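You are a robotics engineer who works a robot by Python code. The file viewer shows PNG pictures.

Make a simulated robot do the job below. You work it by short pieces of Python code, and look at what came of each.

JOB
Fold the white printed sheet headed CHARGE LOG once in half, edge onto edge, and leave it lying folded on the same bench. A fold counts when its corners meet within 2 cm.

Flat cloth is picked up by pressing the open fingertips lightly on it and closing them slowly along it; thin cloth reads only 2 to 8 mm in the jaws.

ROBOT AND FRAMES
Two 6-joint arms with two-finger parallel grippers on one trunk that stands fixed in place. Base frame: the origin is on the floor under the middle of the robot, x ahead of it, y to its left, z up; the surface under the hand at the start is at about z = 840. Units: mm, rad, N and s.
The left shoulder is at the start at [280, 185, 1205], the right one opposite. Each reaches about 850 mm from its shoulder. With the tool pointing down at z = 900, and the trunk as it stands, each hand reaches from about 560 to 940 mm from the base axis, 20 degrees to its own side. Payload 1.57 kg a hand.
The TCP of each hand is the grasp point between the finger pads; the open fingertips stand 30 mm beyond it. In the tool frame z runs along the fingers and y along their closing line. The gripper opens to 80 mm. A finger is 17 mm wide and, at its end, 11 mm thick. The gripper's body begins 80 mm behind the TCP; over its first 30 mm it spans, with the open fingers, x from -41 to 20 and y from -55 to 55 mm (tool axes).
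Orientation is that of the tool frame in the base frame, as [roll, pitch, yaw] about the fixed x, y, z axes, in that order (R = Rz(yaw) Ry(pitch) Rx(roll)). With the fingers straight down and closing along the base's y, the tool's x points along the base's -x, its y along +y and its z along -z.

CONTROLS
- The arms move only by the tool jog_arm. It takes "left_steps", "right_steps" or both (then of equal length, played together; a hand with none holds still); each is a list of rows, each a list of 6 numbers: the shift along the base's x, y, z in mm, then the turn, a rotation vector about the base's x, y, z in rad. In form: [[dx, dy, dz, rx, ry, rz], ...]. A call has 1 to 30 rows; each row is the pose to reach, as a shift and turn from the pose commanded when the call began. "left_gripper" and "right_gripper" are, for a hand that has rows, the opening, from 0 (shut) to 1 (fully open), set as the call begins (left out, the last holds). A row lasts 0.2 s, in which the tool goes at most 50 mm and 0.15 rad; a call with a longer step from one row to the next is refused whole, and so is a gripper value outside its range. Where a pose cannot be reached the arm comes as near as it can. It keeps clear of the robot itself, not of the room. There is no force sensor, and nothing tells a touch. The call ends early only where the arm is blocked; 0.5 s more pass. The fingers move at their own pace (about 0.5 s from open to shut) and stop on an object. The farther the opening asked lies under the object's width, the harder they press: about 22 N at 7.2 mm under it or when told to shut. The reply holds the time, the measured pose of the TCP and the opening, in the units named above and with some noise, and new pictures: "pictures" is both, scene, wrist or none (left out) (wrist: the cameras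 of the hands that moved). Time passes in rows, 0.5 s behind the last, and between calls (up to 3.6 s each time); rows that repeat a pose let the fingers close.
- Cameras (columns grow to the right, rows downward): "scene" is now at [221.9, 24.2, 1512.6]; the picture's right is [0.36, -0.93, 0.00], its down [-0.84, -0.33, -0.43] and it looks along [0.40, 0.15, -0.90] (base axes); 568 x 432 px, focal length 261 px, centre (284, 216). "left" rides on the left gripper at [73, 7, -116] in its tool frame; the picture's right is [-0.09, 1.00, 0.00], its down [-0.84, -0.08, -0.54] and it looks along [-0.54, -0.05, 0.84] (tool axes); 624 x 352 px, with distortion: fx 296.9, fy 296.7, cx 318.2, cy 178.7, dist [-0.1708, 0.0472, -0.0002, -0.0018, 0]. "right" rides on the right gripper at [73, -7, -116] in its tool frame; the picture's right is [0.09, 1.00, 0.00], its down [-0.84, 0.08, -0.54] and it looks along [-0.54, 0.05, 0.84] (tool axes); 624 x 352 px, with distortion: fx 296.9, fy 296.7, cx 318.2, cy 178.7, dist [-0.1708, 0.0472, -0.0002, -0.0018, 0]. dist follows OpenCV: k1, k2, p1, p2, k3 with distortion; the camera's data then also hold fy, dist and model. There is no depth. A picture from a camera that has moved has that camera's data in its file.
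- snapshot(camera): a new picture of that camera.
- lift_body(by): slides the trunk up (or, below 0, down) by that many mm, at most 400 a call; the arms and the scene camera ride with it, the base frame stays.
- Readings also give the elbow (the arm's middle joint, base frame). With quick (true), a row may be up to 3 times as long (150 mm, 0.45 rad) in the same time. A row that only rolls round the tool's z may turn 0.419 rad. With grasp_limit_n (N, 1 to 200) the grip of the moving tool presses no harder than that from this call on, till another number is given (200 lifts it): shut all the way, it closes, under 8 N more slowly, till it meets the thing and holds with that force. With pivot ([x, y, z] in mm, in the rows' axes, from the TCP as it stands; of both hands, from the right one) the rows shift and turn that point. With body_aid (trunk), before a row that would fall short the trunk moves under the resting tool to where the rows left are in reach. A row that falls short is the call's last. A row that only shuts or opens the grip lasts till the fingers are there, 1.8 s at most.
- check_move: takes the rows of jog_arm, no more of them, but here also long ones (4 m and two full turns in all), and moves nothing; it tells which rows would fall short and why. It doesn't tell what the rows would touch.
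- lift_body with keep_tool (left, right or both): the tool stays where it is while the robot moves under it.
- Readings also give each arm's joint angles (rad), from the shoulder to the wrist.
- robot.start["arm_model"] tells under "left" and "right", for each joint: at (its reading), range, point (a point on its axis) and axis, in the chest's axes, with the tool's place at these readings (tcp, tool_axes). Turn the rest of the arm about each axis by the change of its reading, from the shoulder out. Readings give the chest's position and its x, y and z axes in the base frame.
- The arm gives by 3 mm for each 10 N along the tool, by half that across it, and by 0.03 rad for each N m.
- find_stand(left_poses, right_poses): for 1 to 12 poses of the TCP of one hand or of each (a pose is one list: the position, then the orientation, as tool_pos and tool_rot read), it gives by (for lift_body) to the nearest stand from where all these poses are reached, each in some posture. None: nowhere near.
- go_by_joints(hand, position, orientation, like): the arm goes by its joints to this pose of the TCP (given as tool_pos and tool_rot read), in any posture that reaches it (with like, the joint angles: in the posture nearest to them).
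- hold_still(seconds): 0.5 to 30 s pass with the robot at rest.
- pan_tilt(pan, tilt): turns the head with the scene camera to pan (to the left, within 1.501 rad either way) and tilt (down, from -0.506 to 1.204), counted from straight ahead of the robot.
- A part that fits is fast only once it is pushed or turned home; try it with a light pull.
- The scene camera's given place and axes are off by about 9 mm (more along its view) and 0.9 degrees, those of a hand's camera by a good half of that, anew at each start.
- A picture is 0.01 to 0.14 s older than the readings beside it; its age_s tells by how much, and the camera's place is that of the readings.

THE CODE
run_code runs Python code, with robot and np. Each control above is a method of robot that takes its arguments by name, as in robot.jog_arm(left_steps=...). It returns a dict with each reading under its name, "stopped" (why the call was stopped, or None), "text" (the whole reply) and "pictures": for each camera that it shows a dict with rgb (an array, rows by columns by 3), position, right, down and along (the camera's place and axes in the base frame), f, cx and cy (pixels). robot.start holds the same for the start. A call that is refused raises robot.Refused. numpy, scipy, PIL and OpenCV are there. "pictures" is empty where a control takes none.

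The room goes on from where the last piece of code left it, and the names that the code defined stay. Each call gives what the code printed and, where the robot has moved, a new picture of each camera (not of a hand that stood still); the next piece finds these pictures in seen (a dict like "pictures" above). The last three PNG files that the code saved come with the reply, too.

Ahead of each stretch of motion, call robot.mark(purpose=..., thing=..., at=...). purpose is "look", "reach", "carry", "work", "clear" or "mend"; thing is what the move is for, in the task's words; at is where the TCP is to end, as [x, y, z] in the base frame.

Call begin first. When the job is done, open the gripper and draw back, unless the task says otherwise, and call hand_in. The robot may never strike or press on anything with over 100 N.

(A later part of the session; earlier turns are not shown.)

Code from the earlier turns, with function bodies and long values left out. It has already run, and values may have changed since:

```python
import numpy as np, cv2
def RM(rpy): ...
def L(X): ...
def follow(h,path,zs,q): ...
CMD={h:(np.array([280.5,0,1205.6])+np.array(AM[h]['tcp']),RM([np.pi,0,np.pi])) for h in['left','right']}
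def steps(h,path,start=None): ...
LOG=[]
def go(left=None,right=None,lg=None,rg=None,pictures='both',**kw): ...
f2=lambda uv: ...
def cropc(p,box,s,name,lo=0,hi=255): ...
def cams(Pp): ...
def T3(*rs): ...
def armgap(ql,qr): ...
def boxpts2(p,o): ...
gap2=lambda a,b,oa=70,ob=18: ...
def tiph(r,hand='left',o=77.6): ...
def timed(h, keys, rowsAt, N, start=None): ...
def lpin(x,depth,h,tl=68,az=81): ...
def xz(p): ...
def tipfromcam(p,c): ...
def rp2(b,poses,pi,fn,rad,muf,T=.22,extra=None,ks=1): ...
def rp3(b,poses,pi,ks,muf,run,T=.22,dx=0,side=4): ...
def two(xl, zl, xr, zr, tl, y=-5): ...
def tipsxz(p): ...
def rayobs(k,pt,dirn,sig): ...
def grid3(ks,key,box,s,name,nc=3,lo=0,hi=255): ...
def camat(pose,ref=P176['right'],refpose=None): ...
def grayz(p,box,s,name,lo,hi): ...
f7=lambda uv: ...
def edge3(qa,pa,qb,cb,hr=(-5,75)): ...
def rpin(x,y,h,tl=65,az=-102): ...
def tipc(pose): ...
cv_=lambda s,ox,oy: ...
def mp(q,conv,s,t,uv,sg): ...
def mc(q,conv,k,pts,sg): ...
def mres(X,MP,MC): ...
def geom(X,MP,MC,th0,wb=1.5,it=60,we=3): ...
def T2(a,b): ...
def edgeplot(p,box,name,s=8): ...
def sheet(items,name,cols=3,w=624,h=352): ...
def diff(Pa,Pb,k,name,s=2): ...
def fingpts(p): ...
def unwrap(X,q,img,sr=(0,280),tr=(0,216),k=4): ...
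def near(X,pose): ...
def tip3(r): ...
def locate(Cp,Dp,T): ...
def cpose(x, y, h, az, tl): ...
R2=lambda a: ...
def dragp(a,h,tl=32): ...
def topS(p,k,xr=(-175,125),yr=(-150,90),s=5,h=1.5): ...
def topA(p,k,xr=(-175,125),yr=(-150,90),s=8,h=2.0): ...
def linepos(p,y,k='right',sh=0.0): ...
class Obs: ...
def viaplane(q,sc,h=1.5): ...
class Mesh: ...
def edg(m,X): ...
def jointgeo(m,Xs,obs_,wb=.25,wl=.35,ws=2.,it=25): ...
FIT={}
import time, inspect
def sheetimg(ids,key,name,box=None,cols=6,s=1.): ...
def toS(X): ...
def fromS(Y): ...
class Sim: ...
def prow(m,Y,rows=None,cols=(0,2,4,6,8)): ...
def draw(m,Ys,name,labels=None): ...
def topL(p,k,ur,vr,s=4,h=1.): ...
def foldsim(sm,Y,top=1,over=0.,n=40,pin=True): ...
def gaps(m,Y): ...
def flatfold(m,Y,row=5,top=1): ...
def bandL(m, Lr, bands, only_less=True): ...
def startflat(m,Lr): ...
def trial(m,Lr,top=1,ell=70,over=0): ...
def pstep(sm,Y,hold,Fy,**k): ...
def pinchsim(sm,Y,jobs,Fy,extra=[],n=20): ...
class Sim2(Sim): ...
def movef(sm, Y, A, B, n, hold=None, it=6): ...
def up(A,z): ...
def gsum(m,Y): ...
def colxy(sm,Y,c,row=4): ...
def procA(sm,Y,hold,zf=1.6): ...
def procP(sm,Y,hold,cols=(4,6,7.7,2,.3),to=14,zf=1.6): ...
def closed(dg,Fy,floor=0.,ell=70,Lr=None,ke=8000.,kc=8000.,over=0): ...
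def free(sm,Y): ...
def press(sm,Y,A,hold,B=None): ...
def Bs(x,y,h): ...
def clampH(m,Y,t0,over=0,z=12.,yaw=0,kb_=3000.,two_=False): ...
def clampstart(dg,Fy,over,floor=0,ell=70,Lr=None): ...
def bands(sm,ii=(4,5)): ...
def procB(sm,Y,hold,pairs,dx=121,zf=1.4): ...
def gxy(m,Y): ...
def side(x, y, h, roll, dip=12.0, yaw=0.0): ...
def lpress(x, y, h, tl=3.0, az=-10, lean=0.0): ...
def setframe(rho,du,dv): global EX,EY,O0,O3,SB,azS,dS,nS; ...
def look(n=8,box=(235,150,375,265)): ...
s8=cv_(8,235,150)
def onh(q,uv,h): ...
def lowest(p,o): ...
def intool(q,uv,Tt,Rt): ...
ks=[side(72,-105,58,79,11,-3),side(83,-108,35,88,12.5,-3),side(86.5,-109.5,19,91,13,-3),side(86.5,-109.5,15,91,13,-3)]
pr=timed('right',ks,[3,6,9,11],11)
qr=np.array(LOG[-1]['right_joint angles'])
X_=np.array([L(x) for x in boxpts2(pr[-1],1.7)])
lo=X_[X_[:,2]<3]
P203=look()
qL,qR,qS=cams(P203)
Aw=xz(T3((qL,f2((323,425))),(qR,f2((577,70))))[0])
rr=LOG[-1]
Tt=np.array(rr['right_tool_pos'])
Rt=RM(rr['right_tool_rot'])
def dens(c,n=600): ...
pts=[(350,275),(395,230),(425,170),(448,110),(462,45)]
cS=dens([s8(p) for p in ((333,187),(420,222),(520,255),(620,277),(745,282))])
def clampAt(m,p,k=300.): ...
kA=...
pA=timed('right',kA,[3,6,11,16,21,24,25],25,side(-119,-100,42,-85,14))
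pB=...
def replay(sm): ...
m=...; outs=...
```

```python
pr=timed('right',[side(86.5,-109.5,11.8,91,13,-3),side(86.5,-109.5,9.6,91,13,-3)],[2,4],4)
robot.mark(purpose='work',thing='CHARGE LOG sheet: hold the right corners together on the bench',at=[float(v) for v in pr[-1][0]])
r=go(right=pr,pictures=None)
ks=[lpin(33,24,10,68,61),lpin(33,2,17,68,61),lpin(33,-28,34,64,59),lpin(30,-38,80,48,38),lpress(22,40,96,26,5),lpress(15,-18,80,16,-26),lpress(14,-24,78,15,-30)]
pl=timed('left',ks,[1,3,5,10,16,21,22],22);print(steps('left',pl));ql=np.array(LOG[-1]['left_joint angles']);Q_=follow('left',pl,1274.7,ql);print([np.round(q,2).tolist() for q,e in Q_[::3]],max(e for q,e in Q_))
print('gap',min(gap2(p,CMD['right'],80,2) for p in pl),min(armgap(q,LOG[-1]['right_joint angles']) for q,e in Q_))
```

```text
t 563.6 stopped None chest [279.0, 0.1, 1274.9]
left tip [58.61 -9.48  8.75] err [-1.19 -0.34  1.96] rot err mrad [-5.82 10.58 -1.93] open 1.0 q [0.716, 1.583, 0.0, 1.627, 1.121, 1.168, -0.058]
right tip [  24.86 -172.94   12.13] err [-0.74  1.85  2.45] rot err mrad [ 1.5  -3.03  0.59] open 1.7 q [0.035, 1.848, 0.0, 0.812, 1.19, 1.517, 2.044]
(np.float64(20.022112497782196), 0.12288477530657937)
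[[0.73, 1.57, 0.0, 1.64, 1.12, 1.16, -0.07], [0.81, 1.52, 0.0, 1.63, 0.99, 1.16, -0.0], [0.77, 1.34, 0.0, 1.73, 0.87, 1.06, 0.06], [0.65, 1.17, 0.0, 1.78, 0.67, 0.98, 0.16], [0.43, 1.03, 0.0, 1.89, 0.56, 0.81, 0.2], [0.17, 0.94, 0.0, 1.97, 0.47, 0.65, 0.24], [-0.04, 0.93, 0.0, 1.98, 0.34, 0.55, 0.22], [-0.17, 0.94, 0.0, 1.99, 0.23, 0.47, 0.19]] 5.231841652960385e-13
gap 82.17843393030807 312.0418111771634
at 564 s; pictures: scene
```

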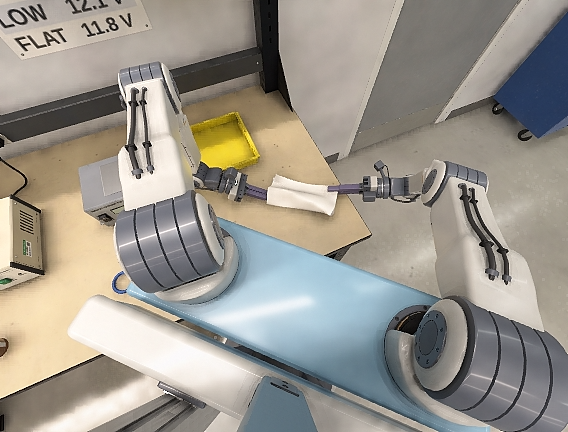

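```python
robot.mark(purpose='reach',thing='fold of the CHARGE LOG sheet',at=[float(v) for v in pl[-1][0]])
r=go(left=pl[:6],pictures=None);r=go(left=pl[6:],lg=1.,pictures=None);P204=look()
```

```text
t 565.4 stopped None chest [279.2, 0.2, 1274.7]
left tip [87.68 39.52 41.39] err [-0.25 -1.57 -2.19] rot err mrad [ 7.95  3.62 -1.23] open 1.0 q [0.798, 1.401, 0.0, 1.693, 0.922, 1.094, 0.047]
right tip [  24.76 -173.54   12.16] err [-0.79  1.21  2.45] rot err mrad [ 2.4  -3.48  2.57] open 1.7 q [0.037, 1.848, 0.0, 0.806, 1.189, 1.518, 2.046]
t 569.2 stopped None chest [279.2, 0.1, 1274.8]
left tip [  6.32 -64.41  76.63] err [ 0.73 -0.03 -1.38] rot err mrad [ 5.28 -1.65  3.21] open 79.8 q [-0.178, 0.941, 0.0, 1.977, 0.218, 0.476, 0.206]
right tip [  26.1  -175.48   11.86] err [ 0.54 -0.73  2.15] rot err mrad [ 2.4  -3.48  2.57] open 1.7 q [0.037, 1.848, 0.0, 0.806, 1.189, 1.518, 2.046]
at 569 s; pictures: scene, left, scene.png, left.png, right.png
```

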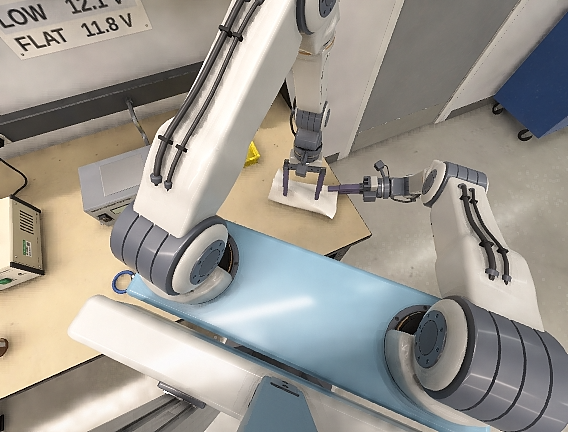

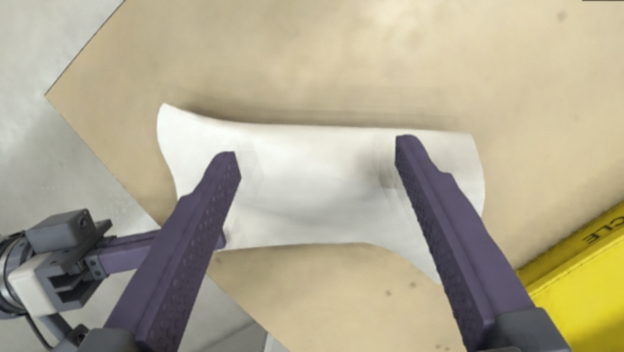

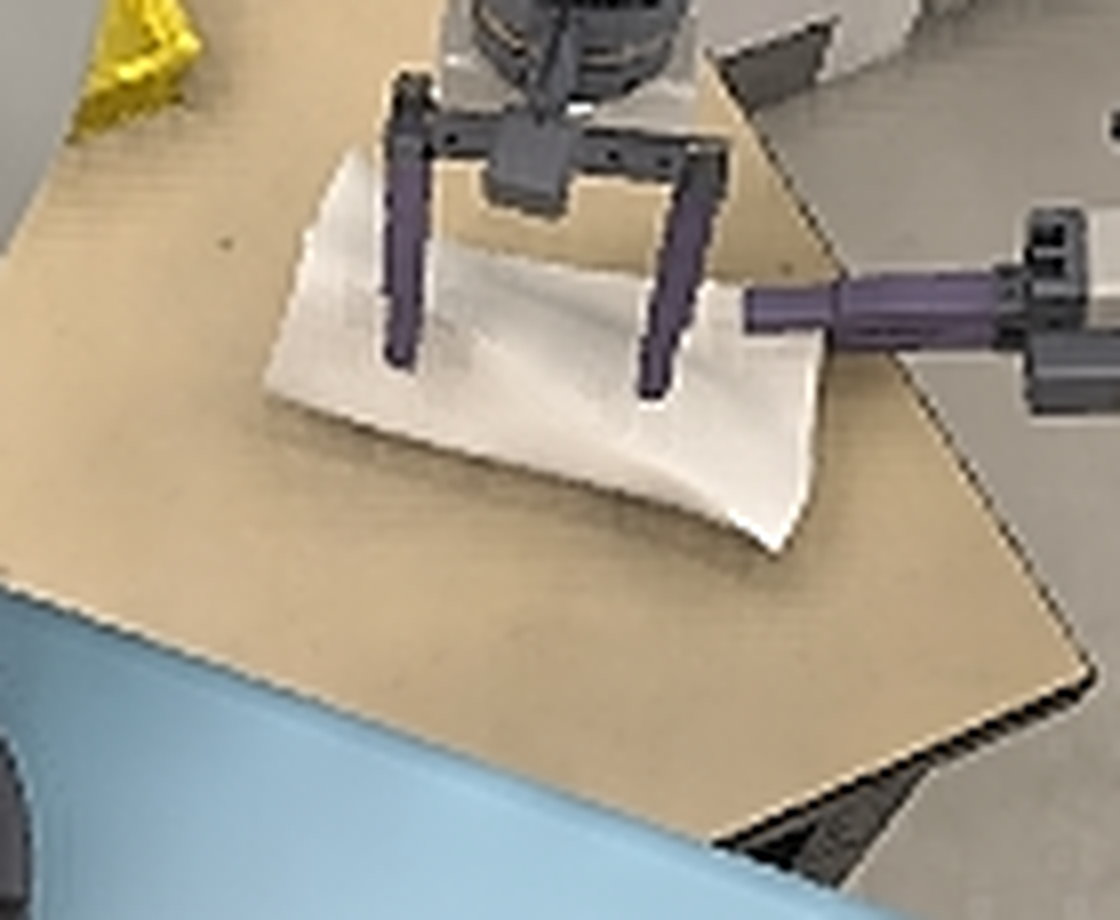

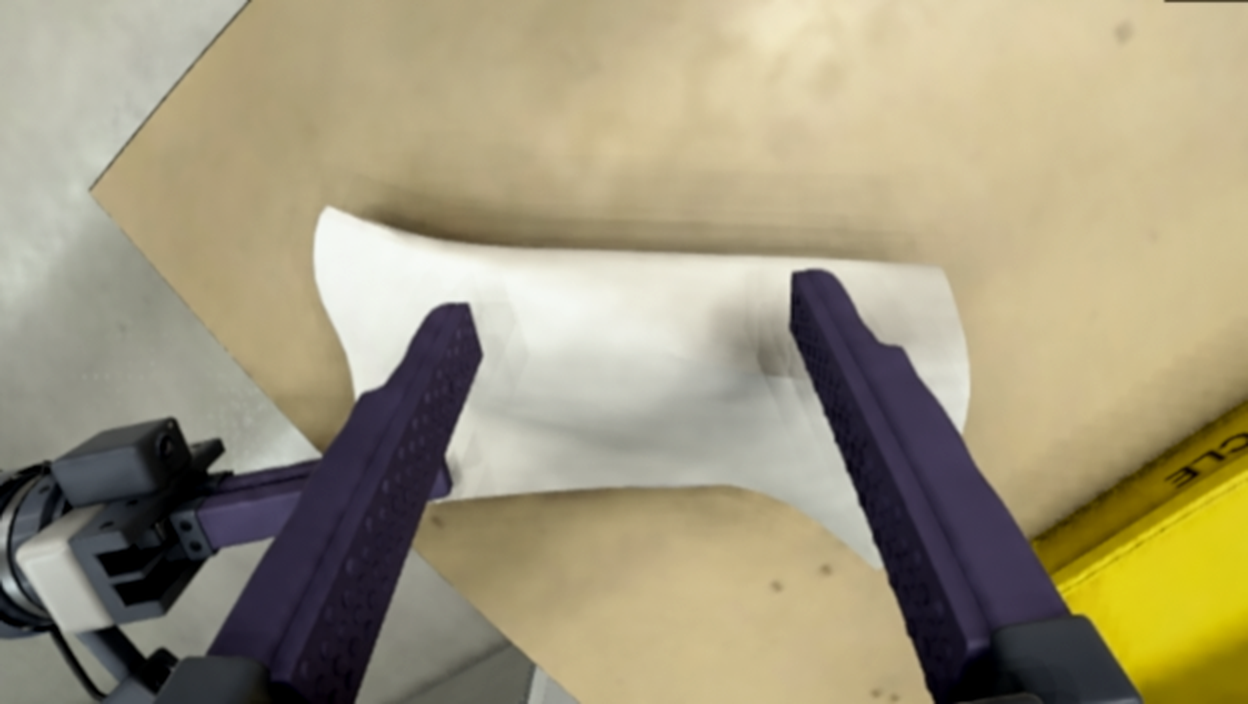

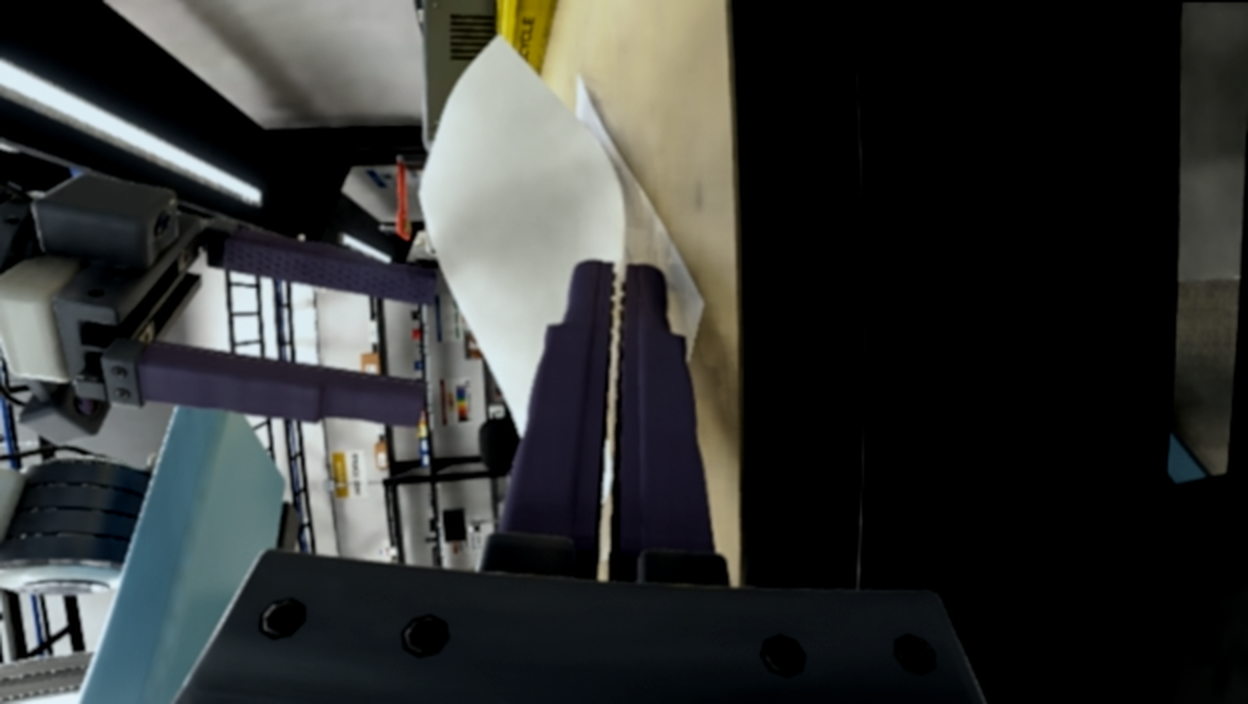

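```python
qL,qR,qS=cams(P204)
print('D',T2((qL,f2((880,569))),(qR,f2((499,35)))),T2((qS,s8((353,147))),(qR,f2((499,35)))))
print('A',[onh(qR,f2((579,75)),h) for h in (1,3,5,8)],'B',[onh(qR,f2((704,302)),h) for h in (1,3,5)])
print('nose L',T2((qL,f2((943,268))),(qS,s8((266,386)))),'nose R',T2((qL,f2((328,206))),(qS,s8((778,553)))))
cL=dens([f2(p) for p in ((943,268),(960,315),(970,380),(963,430),(930,500),(880,569))])
pts=[(460,85),(440,125),(425,165),(420,200)]
for p,o in zip(pts,edge3(qR,[f2(p) for p in pts],qL,cL,(-5,100))): print('left edge',p,o)
pts=[(960,315),(970,380),(963,430)];cS=dens([s8(p) for p in ((353,147),(330,190),(305,250),(285,320),(266,386))])
for p,o in zip(pts,edge3(qL,[f2(p) for p in pts],qS,cS,(-5,100))): print('left edge',p,o)
pts=[(318,225),(314,270),(330,315),(348,355),(355,395)];cS=dens([s8(p) for p in ((778,553),(800,520),(812,470),(818,400),(826,340))])
for p,o in zip(pts,edge3(qL,[f2(p) for p in pts],qS,cS)): print('right edge',p,o)
pts=[(400,230),(470,243),(560,249),(700,254),(850,262)];cS=dens([s8(p) for p in ((266,386),(350,420),(450,452),(560,482),(680,508),(740,532),(778,553))])
for p,o in zip(pts,edge3(qL,[f2(p) for p in pts],qS,cS)): print('nose',p,o)
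pts=[(830,532),(770,497),(720,485),(620,488),(520,495)];cR=dens([f2(p) for p in ((499,35),(540,75),(577,118),(610,160),(624,205),(622,260))])
for p,o in zip(pts,edge3(qL,[f2(p) for p in pts],qR,cR)): print('top edge',p,o)
```

```text
D ([131.5, 58.8, 42.1], 0.2) ([130.1, 56.7, 41.1], 2.1)
A [array([111.7,  71.6,   1. ]), array([114.2,  58. ,   3. ]), array([116.6,  44.3,   5. ]), array([120.2,  23.9,   8. ])] B [array([ 100.9, -142.1,    1. ]), array([ 103.7, -146.7,    3. ]), array([ 106.6, -151.4,    5. ])]
nose L ([15.6, 74.7, 39.4], 1.7) nose R ([-22.4, -128.5, 26.3], 0.2)
left edge (460, 85) [[108.2, 55.9, 61.3]]
left edge (440, 125) [[88.0, 58.0, 72.1]]
left edge (425, 165) [[66.6, 60.1, 81.3]]
left edge (420, 200) []
left edge (960, 315) [[24.6, 67.2, 69.2]]
left edge (970, 380) [[38.2, 63.4, 84.2]]
left edge (963, 430) [[51.5, 61.4, 86.5]]
right edge (318, 225) [[-16.4, -131.8, 30.0]]
right edge (314, 270) [[-1.3, -136.5, 31.0]]
right edge (330, 315) [[17.0, -140.0, 21.8]]
right edge (348, 355) [[35.5, -141.7, 13.0]]
right edge (355, 395) [[51.6, -141.7, 15.2]]
nose (400, 230) [[-10.3, -106.7, 19.5], [-10.3, -106.5, 20.0]]
nose (470, 243) [[-2.3, -83.4, 14.5]]
nose (560, 249) [[4.2, -52.3, 7.5]]
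nose (700, 254) [[10.6, -1.4, 9.8]]
nose (850, 262) [[15.9, 50.2, 21.8]]
top edge (830, 532) [[121.0, 42.2, 28.8]]
top edge (770, 497) [[110.0, 20.4, 16.2]]
top edge (720, 485) [[105.6, 0.7, 10.8]]
top edge (620, 488) [[105.2, -40.9, 7.5]]
top edge (520, 495) [[104.5, -83.4, 9.2]]
at 569 s; pictures: none, as the robot has not moved
```

```python
ks=[lpress(45,-22,92,15,-30),lpress(84,-18,76,14,-30),lpress(97,-15,40,12,-30),lpress(96,-14,16,12,-30),lpress(86,-14,10,12,-30),lpress(58,-14,10,12,-30)]
pl=timed('left',ks,[2,5,8,11,13,18],18);print(steps('left',pl));print('gap',min(gap2(p,CMD['right'],80,2) for p in pl))
robot.mark(purpose='work',thing='CHARGE LOG sheet: smooth the top layer back toward the fold',at=[float(v) for v in pl[-1][0]])
r=go(left=pl,pictures=None);P205=look()
```

```text
(np.float64(18.973304068611423), 0.015083092301185512)
gap 41.074950677604356
t 573.4 stopped None chest [279.2, 0.0, 1274.7]
left tip [ 48.77 -79.02   9.23] err [-0.08 -1.22 -0.74] rot err mrad [ 3.41 -7.05  9.3 ] open 79.8 q [-0.127, 1.147, 0.0, 1.784, 0.169, 0.41, 0.204]
right tip [  25.53 -174.17   13.06] err [0.08 0.53 3.35] rot err mrad [ 1.95 -4.37  6.58] open 1.7 q [0.035, 1.85, 0.0, 0.801, 1.183, 1.522, 2.049]
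at 573 s; pictures: scene, left, scene.png, left.png, right.png
```

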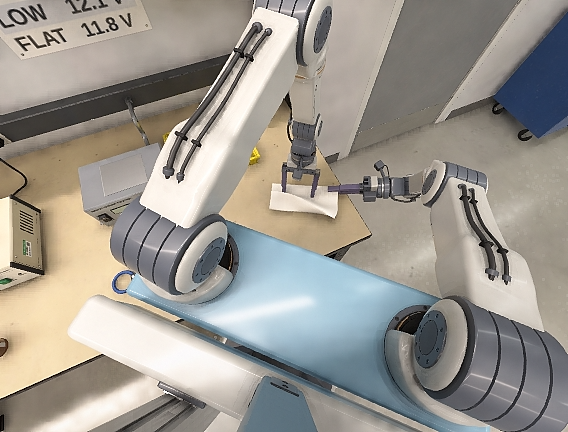

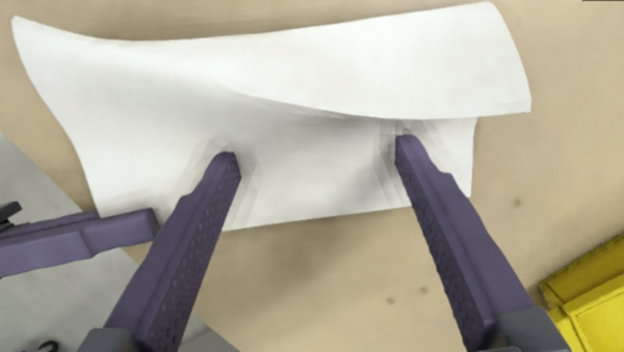

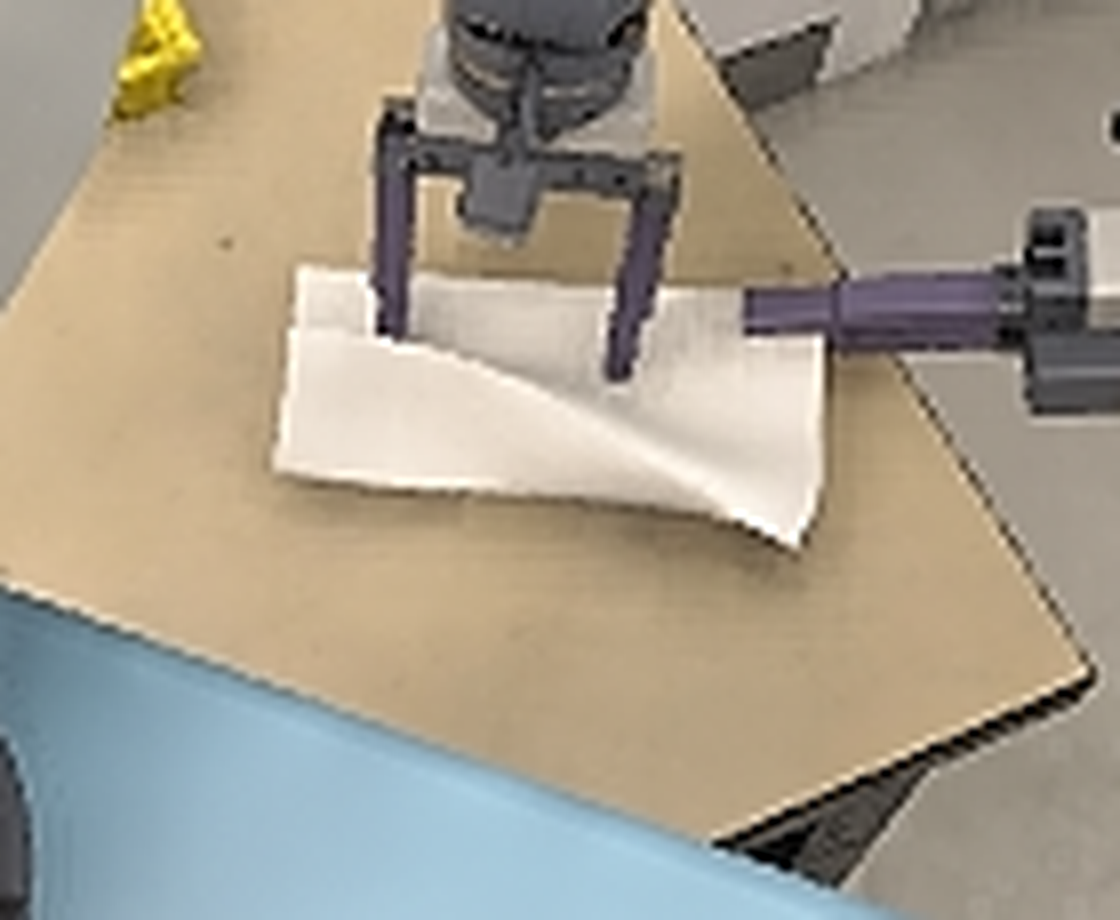

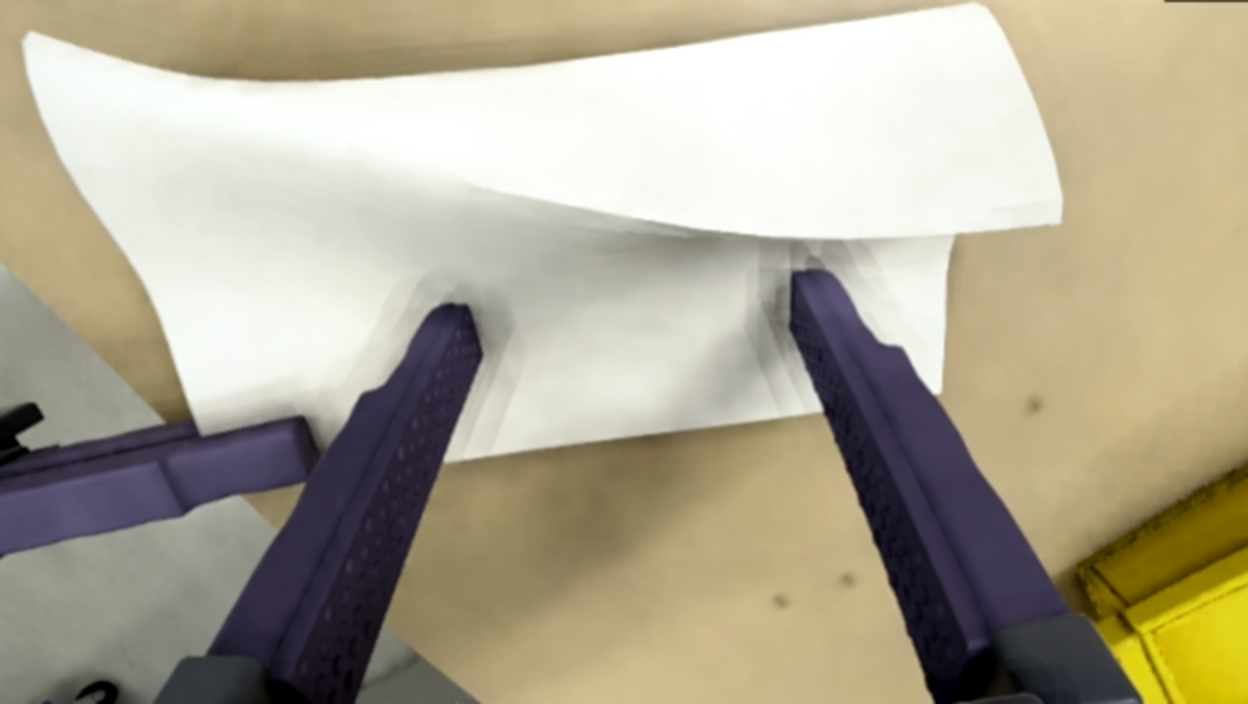

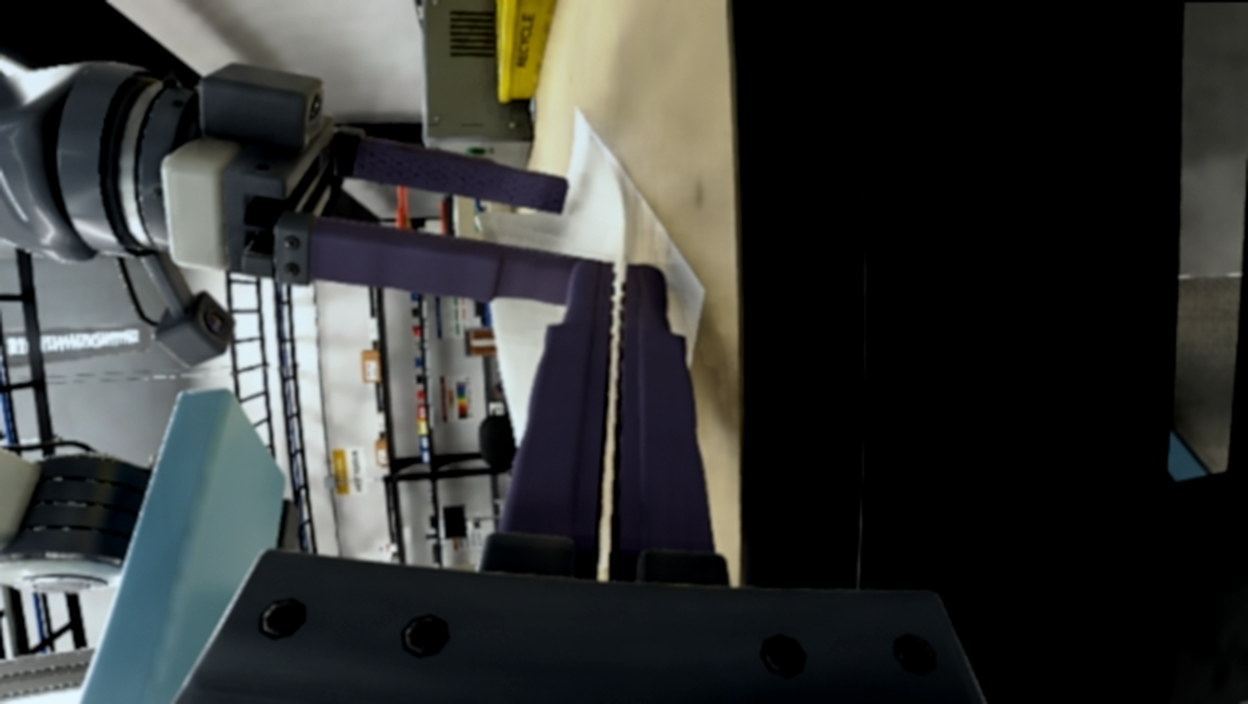

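```python
print(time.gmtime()[3:5])
qL,qR,qS=cams(P205)
print('D',T2((qL,f2((941,393))),(qR,f2((577,107)))),T2((qS,s8((298,265))),(qR,f2((577,107)))))
print('B',[onh(qR,f2((706,292)),h) for h in (1,3)])
print('crest L',T2((qL,f2((1062,222))),(qS,s8((291,328)))),T2((qL,f2((1062,222))),(qR,f2((480,213)))))
print('nose L',T2((qL,f2((982,4))),(qS,s8((274,470)))),'nose R',T2((qL,f2((27,33))),(qS,s8((798,549)))))
cS=dens([s8(p) for p in ((291,328),(350,331),(420,345),(500,375),(580,412),(660,460),(720,505))]);pts=[(980,230),(850,238),(750,236),(650,220),(550,200),(470,184)]
for p,o in zip(pts,edge3(qL,[f2(p) for p in pts],qS,cS,(-5,100))): print('crest',p,o)
cS=dens([s8(p) for p in ((274,470),(350,483),(450,492),(560,498),(650,505),(730,520),(798,549))]);pts=[(900,12),(750,35),(600,58),(450,73),(300,81),(200,77),(100,55)]
for p,o in zip(pts,edge3(qL,[f2(p) for p in pts],qS,cS)): print('nose',p,o)
cS=dens([s8(p) for p in ((291,328),(287,380),(282,430),(274,470))]);pts=[(1062,195),(1045,130),(1020,70),(998,25)]
for p,o in zip(pts,edge3(qL,[f2(p) for p in pts],qS,cS,(-5,100))): print('left edge',p,o)
cropc(P205['right'],(215,35,365,200),7,'a.png',60,240);cropc(P205['scene'],(260,170,350,228),13,'b.png',140,255)
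```

```text
(14, 22)
D ([92.7, 73.0, 2.3], 0.7) ([92.2, 74.6, 2.0], 0.6)
B [array([ 100.9, -139.9,    1. ]), array([ 103.7, -144.5,    3. ])]
crest L ([33.7, 66.8, 54.2], 1.3) ([34.2, 67.0, 55.1], 0.4)
nose L ([-9.4, 68.8, 17.4], 1.7) nose R ([-22.9, -134.9, 33.3], 0.3)
crest (980, 230) [[36.5, 54.4, 48.8]]
crest (850, 238) [[36.7, 29.0, 47.8]]
crest (750, 236) [[35.4, 10.7, 45.2]]
crest (650, 220) [[31.0, -7.7, 44.2]]
crest (550, 200) [[25.6, -26.1, 43.2]]
crest (470, 184) [[21.0, -41.3, 41.6]]
nose (900, 12) [[-8.2, 53.6, 11.2]]
nose (750, 35) [[-5.5, 19.4, 5.5]]
nose (600, 58) [[-3.2, -16.3, 5.5]]
nose (450, 73) [[-3.5, -51.0, 11.5]]
nose (300, 81) [[-6.3, -84.0, 19.8]]
nose (200, 77) [[-10.5, -105.1, 25.2]]
nose (100, 55) [[-17.9, -124.5, 29.5]]
left edge (1062, 195) [[29.5, 65.8, 56.4]]
left edge (1045, 130) [[18.5, 65.1, 50.8]]
left edge (1020, 70) [[7.5, 64.9, 41.9]]
left edge (998, 25) [[-1.9, 65.2, 33.1]]
at 573 s; pictures: a.png, b.png
```

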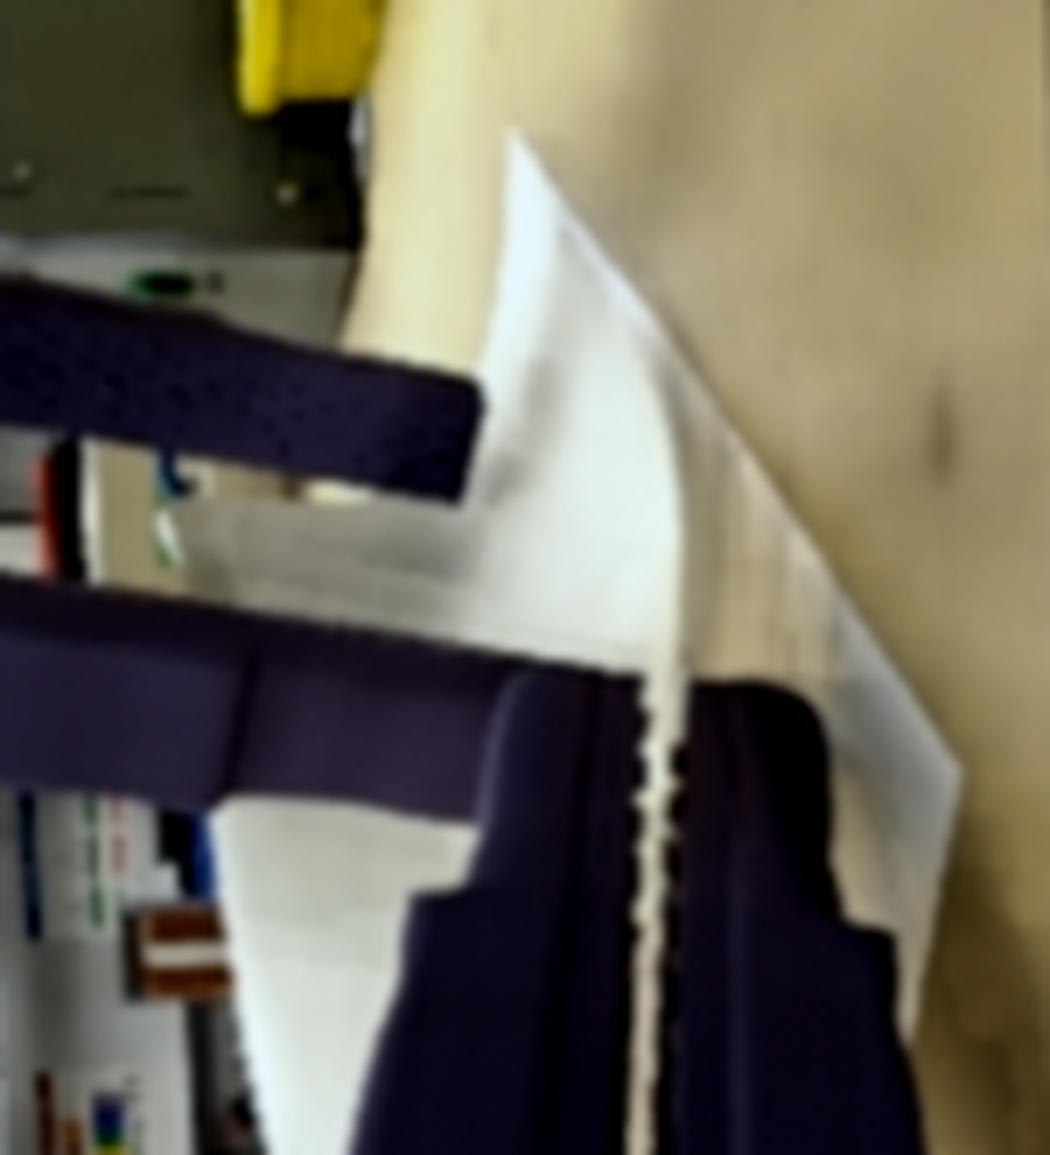

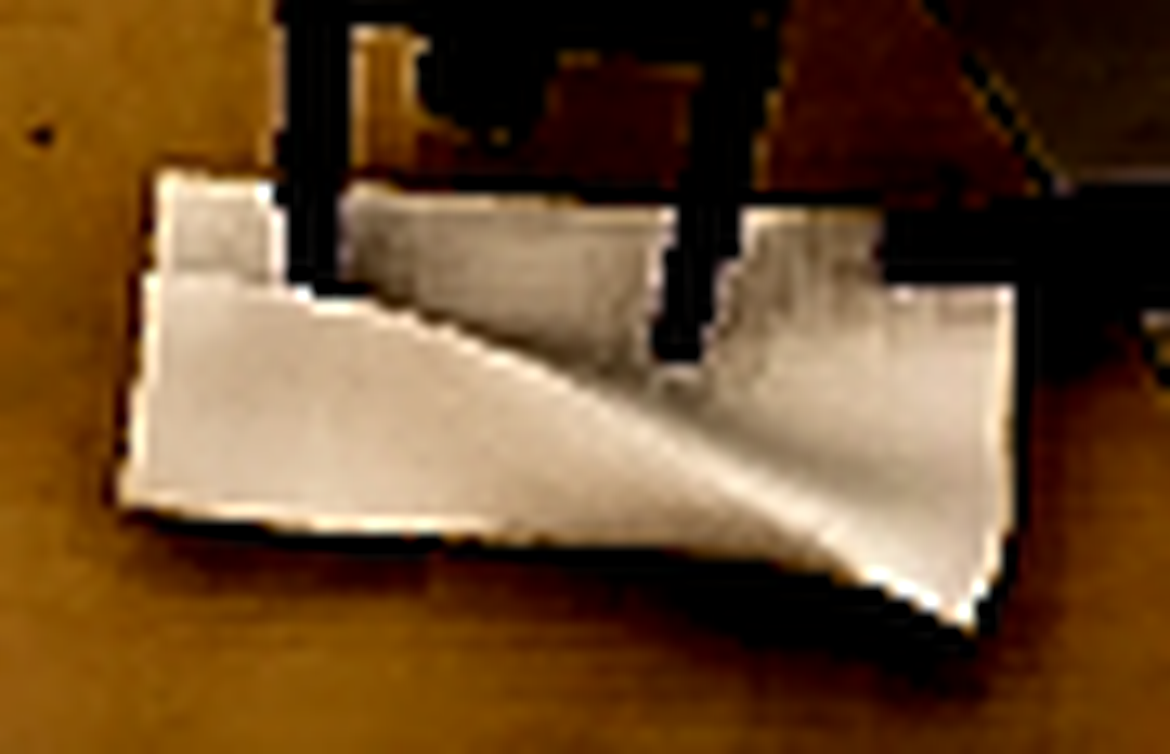

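```python
ks=[lpress(46,-14,18,12,-29),lpress(28,-14,30,12,-28),lpress(10,-14,36,12,-28),lpress(6,-14,35,12,-28)]
pl=timed('left',ks,[3,7,11,12],12);print(steps('left',pl))
robot.mark(purpose='work',thing='CHARGE LOG sheet: smooth the top layer back toward the fold',at=[float(v) for v in pl[-1][0]])
r=go(left=pl,pictures=None);P206=look()
```

```text
(np.float64(5.609245492991968), 0.006271901450596335)
t 576.2 stopped None chest [279.2, 0.1, 1274.8]
left tip [  6.04 -53.48  37.21] err [ 2.21 -1.53  2.26] rot err mrad [-2.98 -6.84  0.63] open 79.8 q [-0.168, 1.026, 0.0, 2.026, 0.297, 0.283, 0.14]
right tip [  24.61 -173.9    13.15] err [-0.71  0.72  3.35] rot err mrad [ 5.99 -3.05 11.52] open 1.7 q [0.035, 1.854, 0.0, 0.799, 1.182, 1.525, 2.051]
at 577 s; pictures: scene, left, scene.png, left.png, right.png
```

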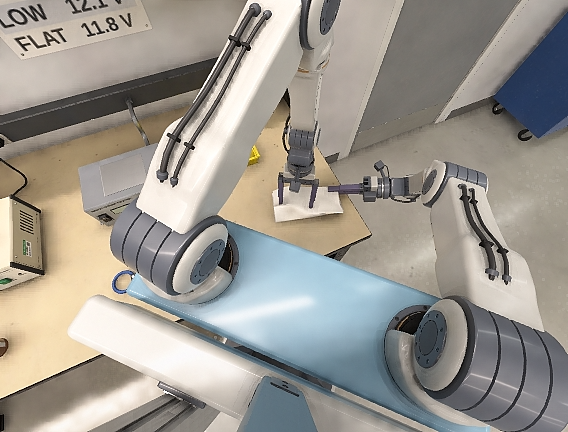

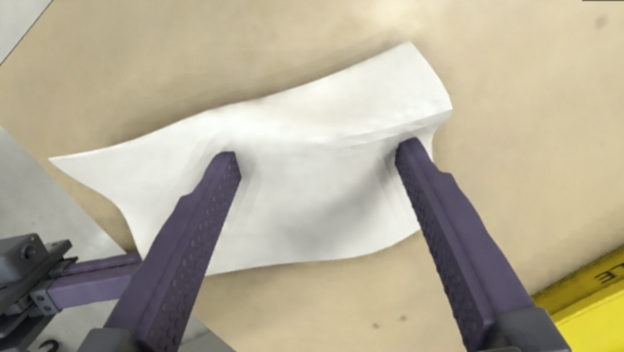

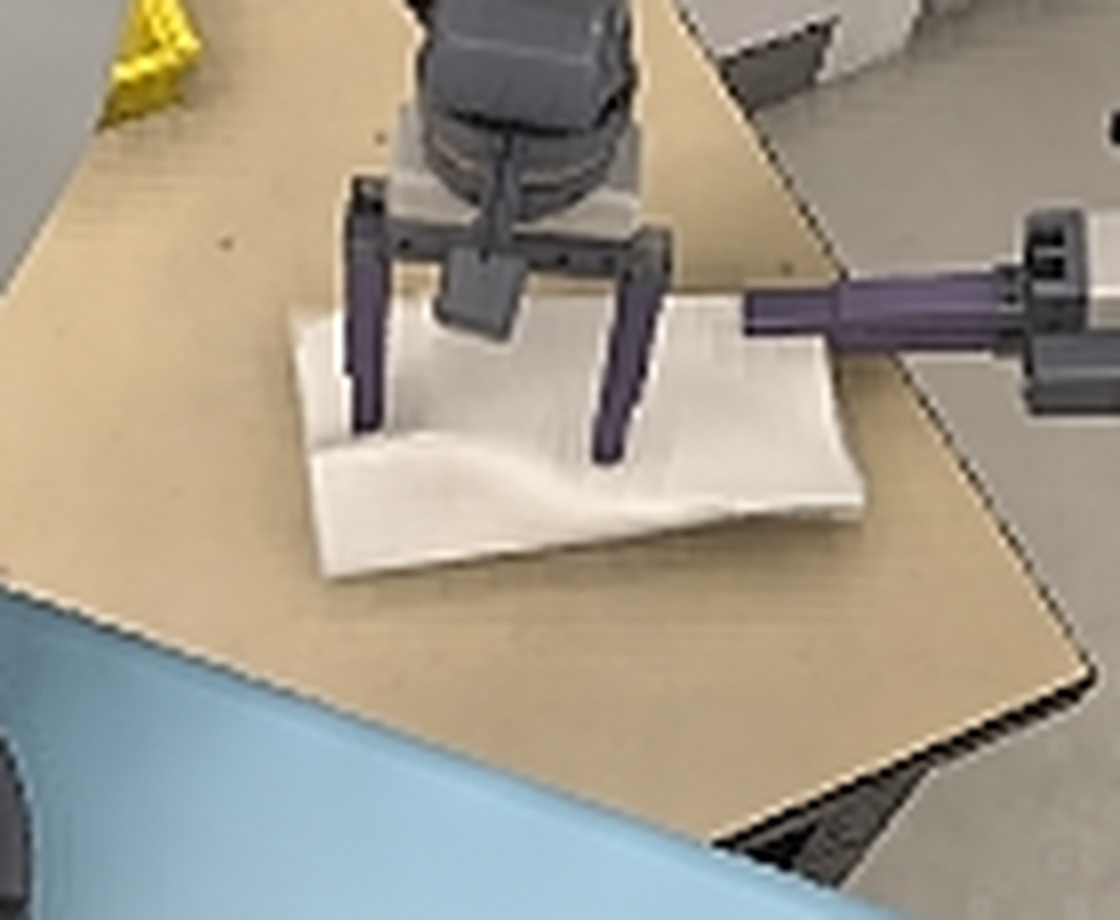

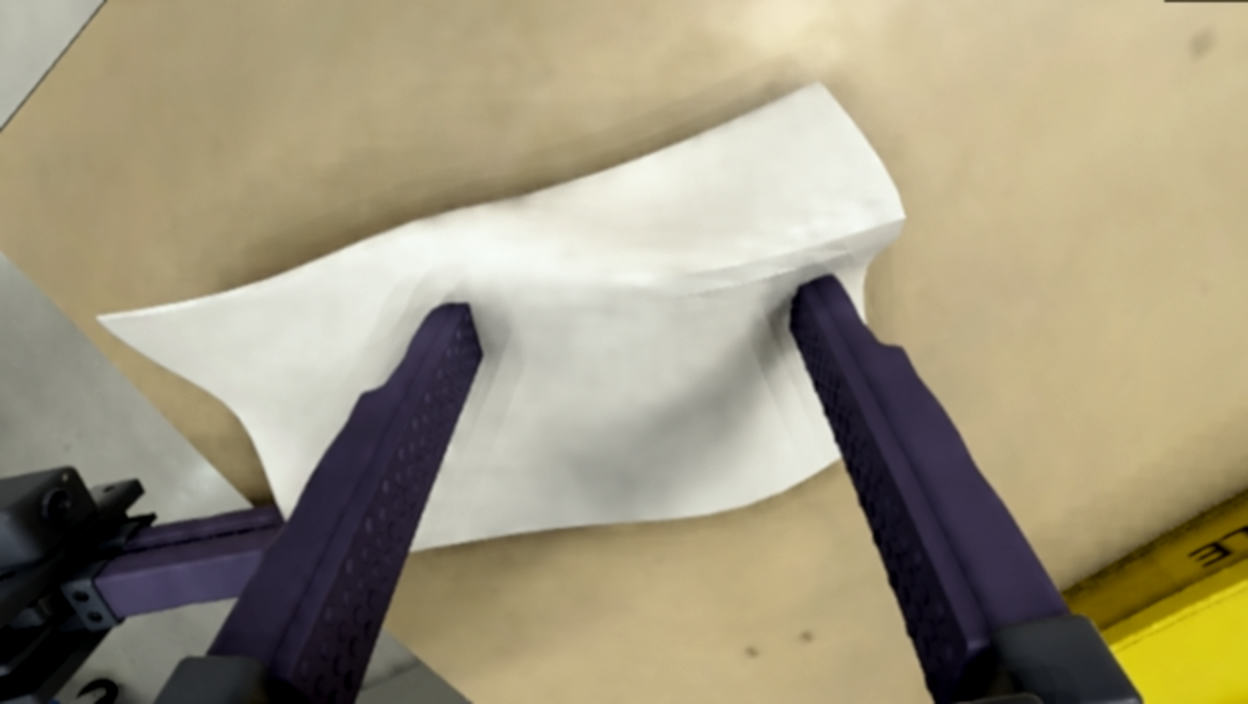

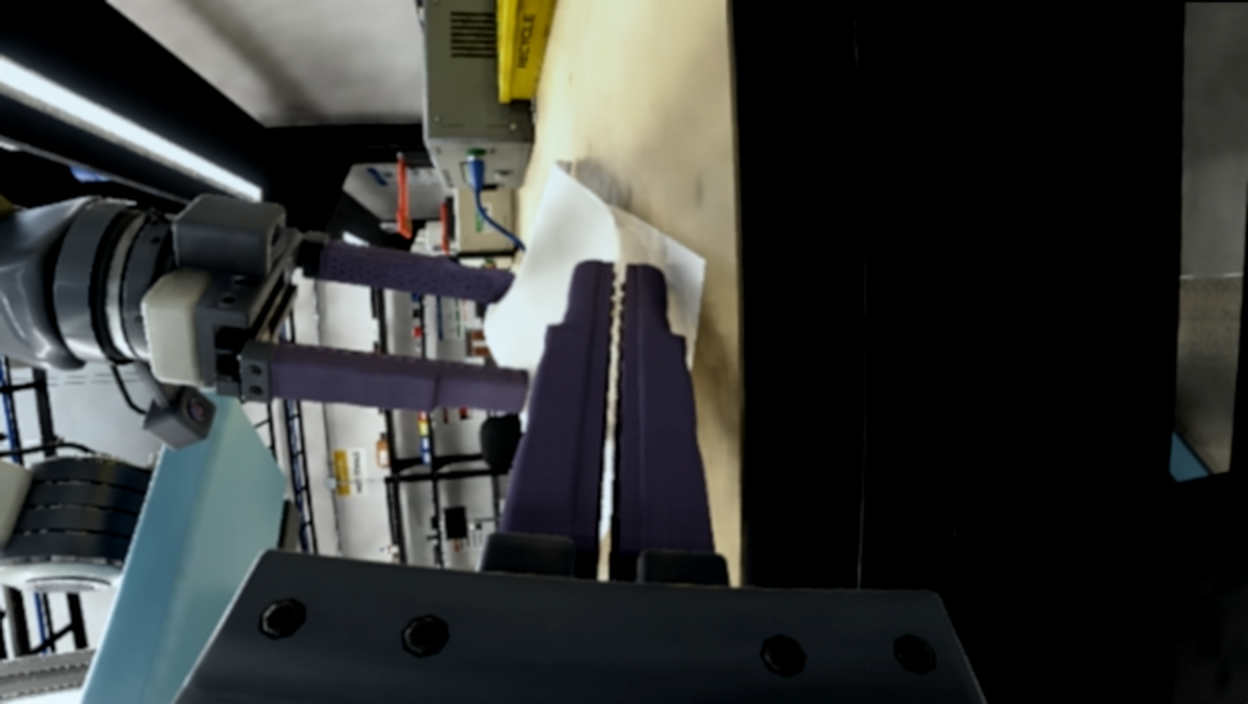

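```python
qL,qR,qS=cams(P206)
print('D',T2((qS,s8((296,340))),(qR,f2((556,161)))),'A',T2((qS,s8((289,318))),(qR,f2((573,163)))),T2((qS,s8((296,340))),(qR,f2((573,163)))))
print('A/h',[onh(qR,f2((573,163)),h) for h in (1,3)],'B',[onh(qR,f2((706,261)),h) for h in (1,3)])
print('crest L',T2((qL,f2((905,217))),(qS,s8((311,457)))))
print('nose L',T2((qL,f2((820,82))),(qS,s8((326,578)))),'nose R',T2((qL,f2((96,318))),(qS,s8((863,505)))))
cS=dens([s8(p) for p in ((326,578),(430,562),(540,547),(650,530),(740,513),(800,516),(863,519))]);pts=[(760,110),(640,158),(520,197),(400,227),(300,268),(200,298)]
for p,o in zip(pts,edge3(qL,[f2(p) for p in pts],qS,cS)): print('nose',p,o)
cropc(P206['right'],(215,50,365,215),7,'a.png',60,240);cropc(P206['scene'],(260,175,350,230),13,'b.png',140,255)
```

```text
D ([58.5, 71.1, 9.4], 5.1) A ([63.5, 73.4, 3.6], 2.4) ([60.0, 71.0, 1.3], 2.3)
A/h [array([58.4, 82.3,  1. ]), array([63. , 68.2,  3. ])] B [array([ 108.4, -138.5,    1. ]), array([ 111. , -143.3,    3. ])]
crest L ([-16.8, 51.9, 47.6], 1.3)
nose L ([-49.3, 42.0, 9.5], 0.9) nose R ([-8.7, -155.2, 51.4], 1.7)
nose (760, 110) [[-42.1, 27.0, 3.0]]
nose (640, 158) [[-30.3, -8.6, 1.2]]
nose (520, 197) [[-22.1, -44.5, 6.8]]
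nose (400, 227) [[-18.2, -76.7, 21.0]]
nose (300, 268) [[-10.5, -106.6, 27.0]]
nose (200, 298) [[-4.2, -145.0, 24.8]]
at 577 s; pictures: a.png, b.png
```

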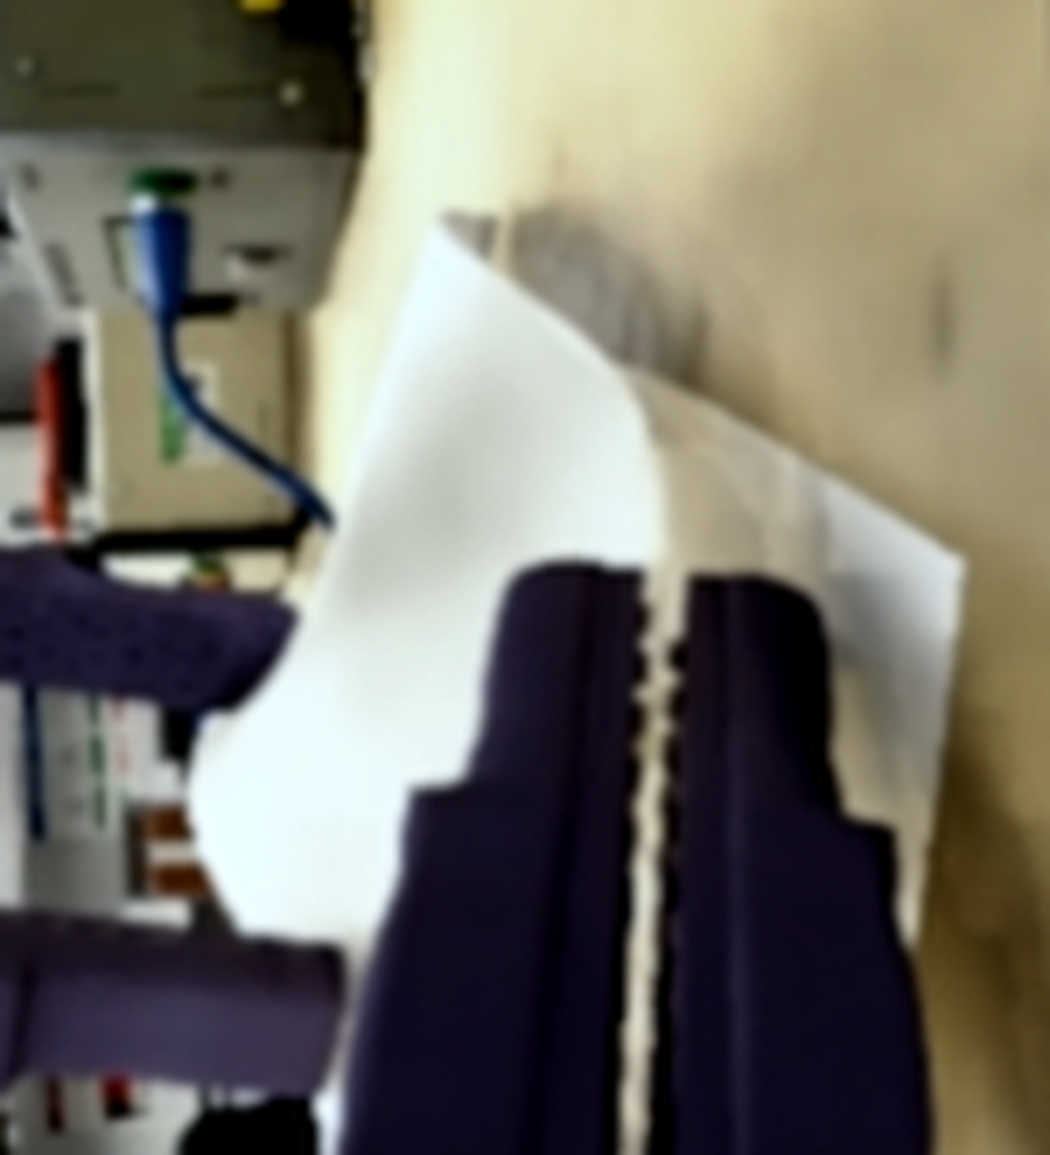

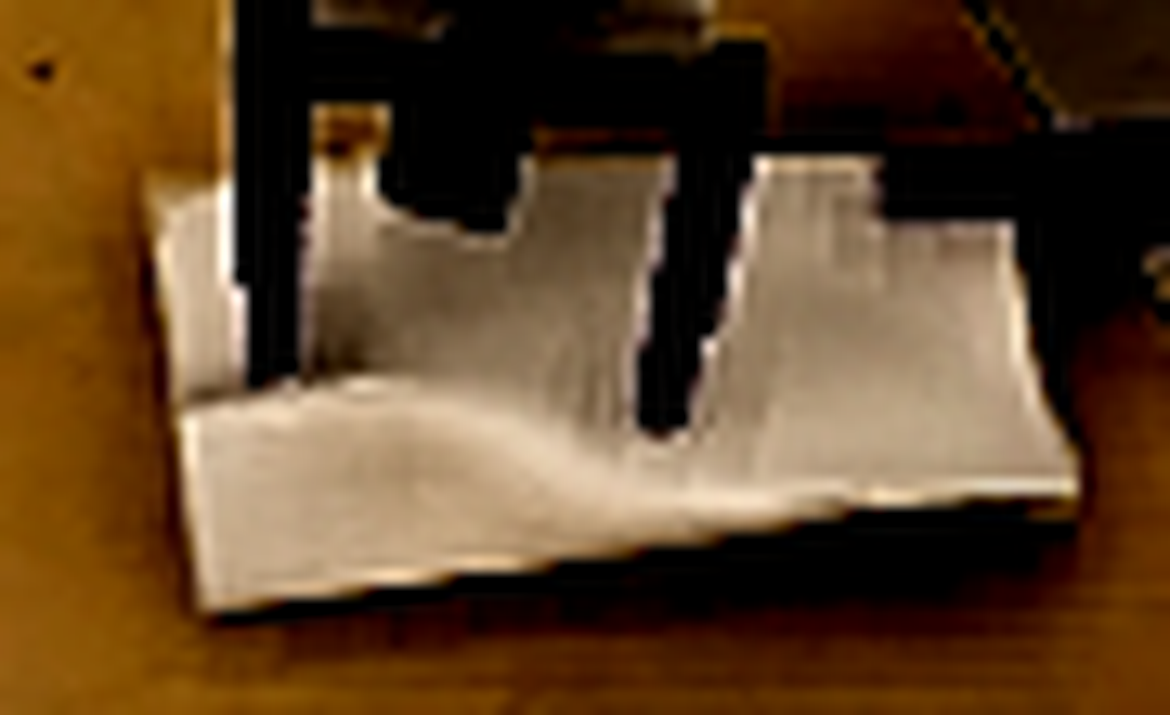

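```python
ks=[lpress(24,-14,30,16,-27),lpress(44,-13,19,25,-26),lpress(53,-12,12.5,32,-25),lpress(54,-12,11.5,33,-25)]
pl=timed('left',ks,[3,6,9,10],10);print(steps('left',pl),'gap',min(gap2(p,CMD['right'],80,2) for p in pl))
robot.mark(purpose='mend',thing='CHARGE LOG sheet: pin both layers at the joined edges',at=[float(v) for v in pl[-1][0]])
r=go(left=pl,pictures=None);print([xz(np.array(p)) for p in tiph(r)]);P207=look()
```

```text
(np.float64(10.127618961320474), 0.058581800191643454) gap 42.798826784287805
t 579.2 stopped None chest [279.3, 0.1, 1274.7]
left tip [ 45.66 -75.    11.86] err [-0.59 -1.03  0.34] rot err mrad [ 6.21 -1.73  0.26] open 79.8 q [-0.04, 1.34, 0.0, 1.367, 0.222, 0.993, 0.183]
right tip [  25.41 -175.49   13.13] err [-0.24 -0.68  3.45] rot err mrad [ 0.13 -5.7  -0.41] open 1.7 q [0.038, 1.847, 0.0, 0.81, 1.189, 1.517, 2.044]
[array([57.2, 31.7,  7.5]), array([ 64.9, -56.5,   6.9])]
at 579 s; pictures: scene, left, scene.png, left.png, right.png
```

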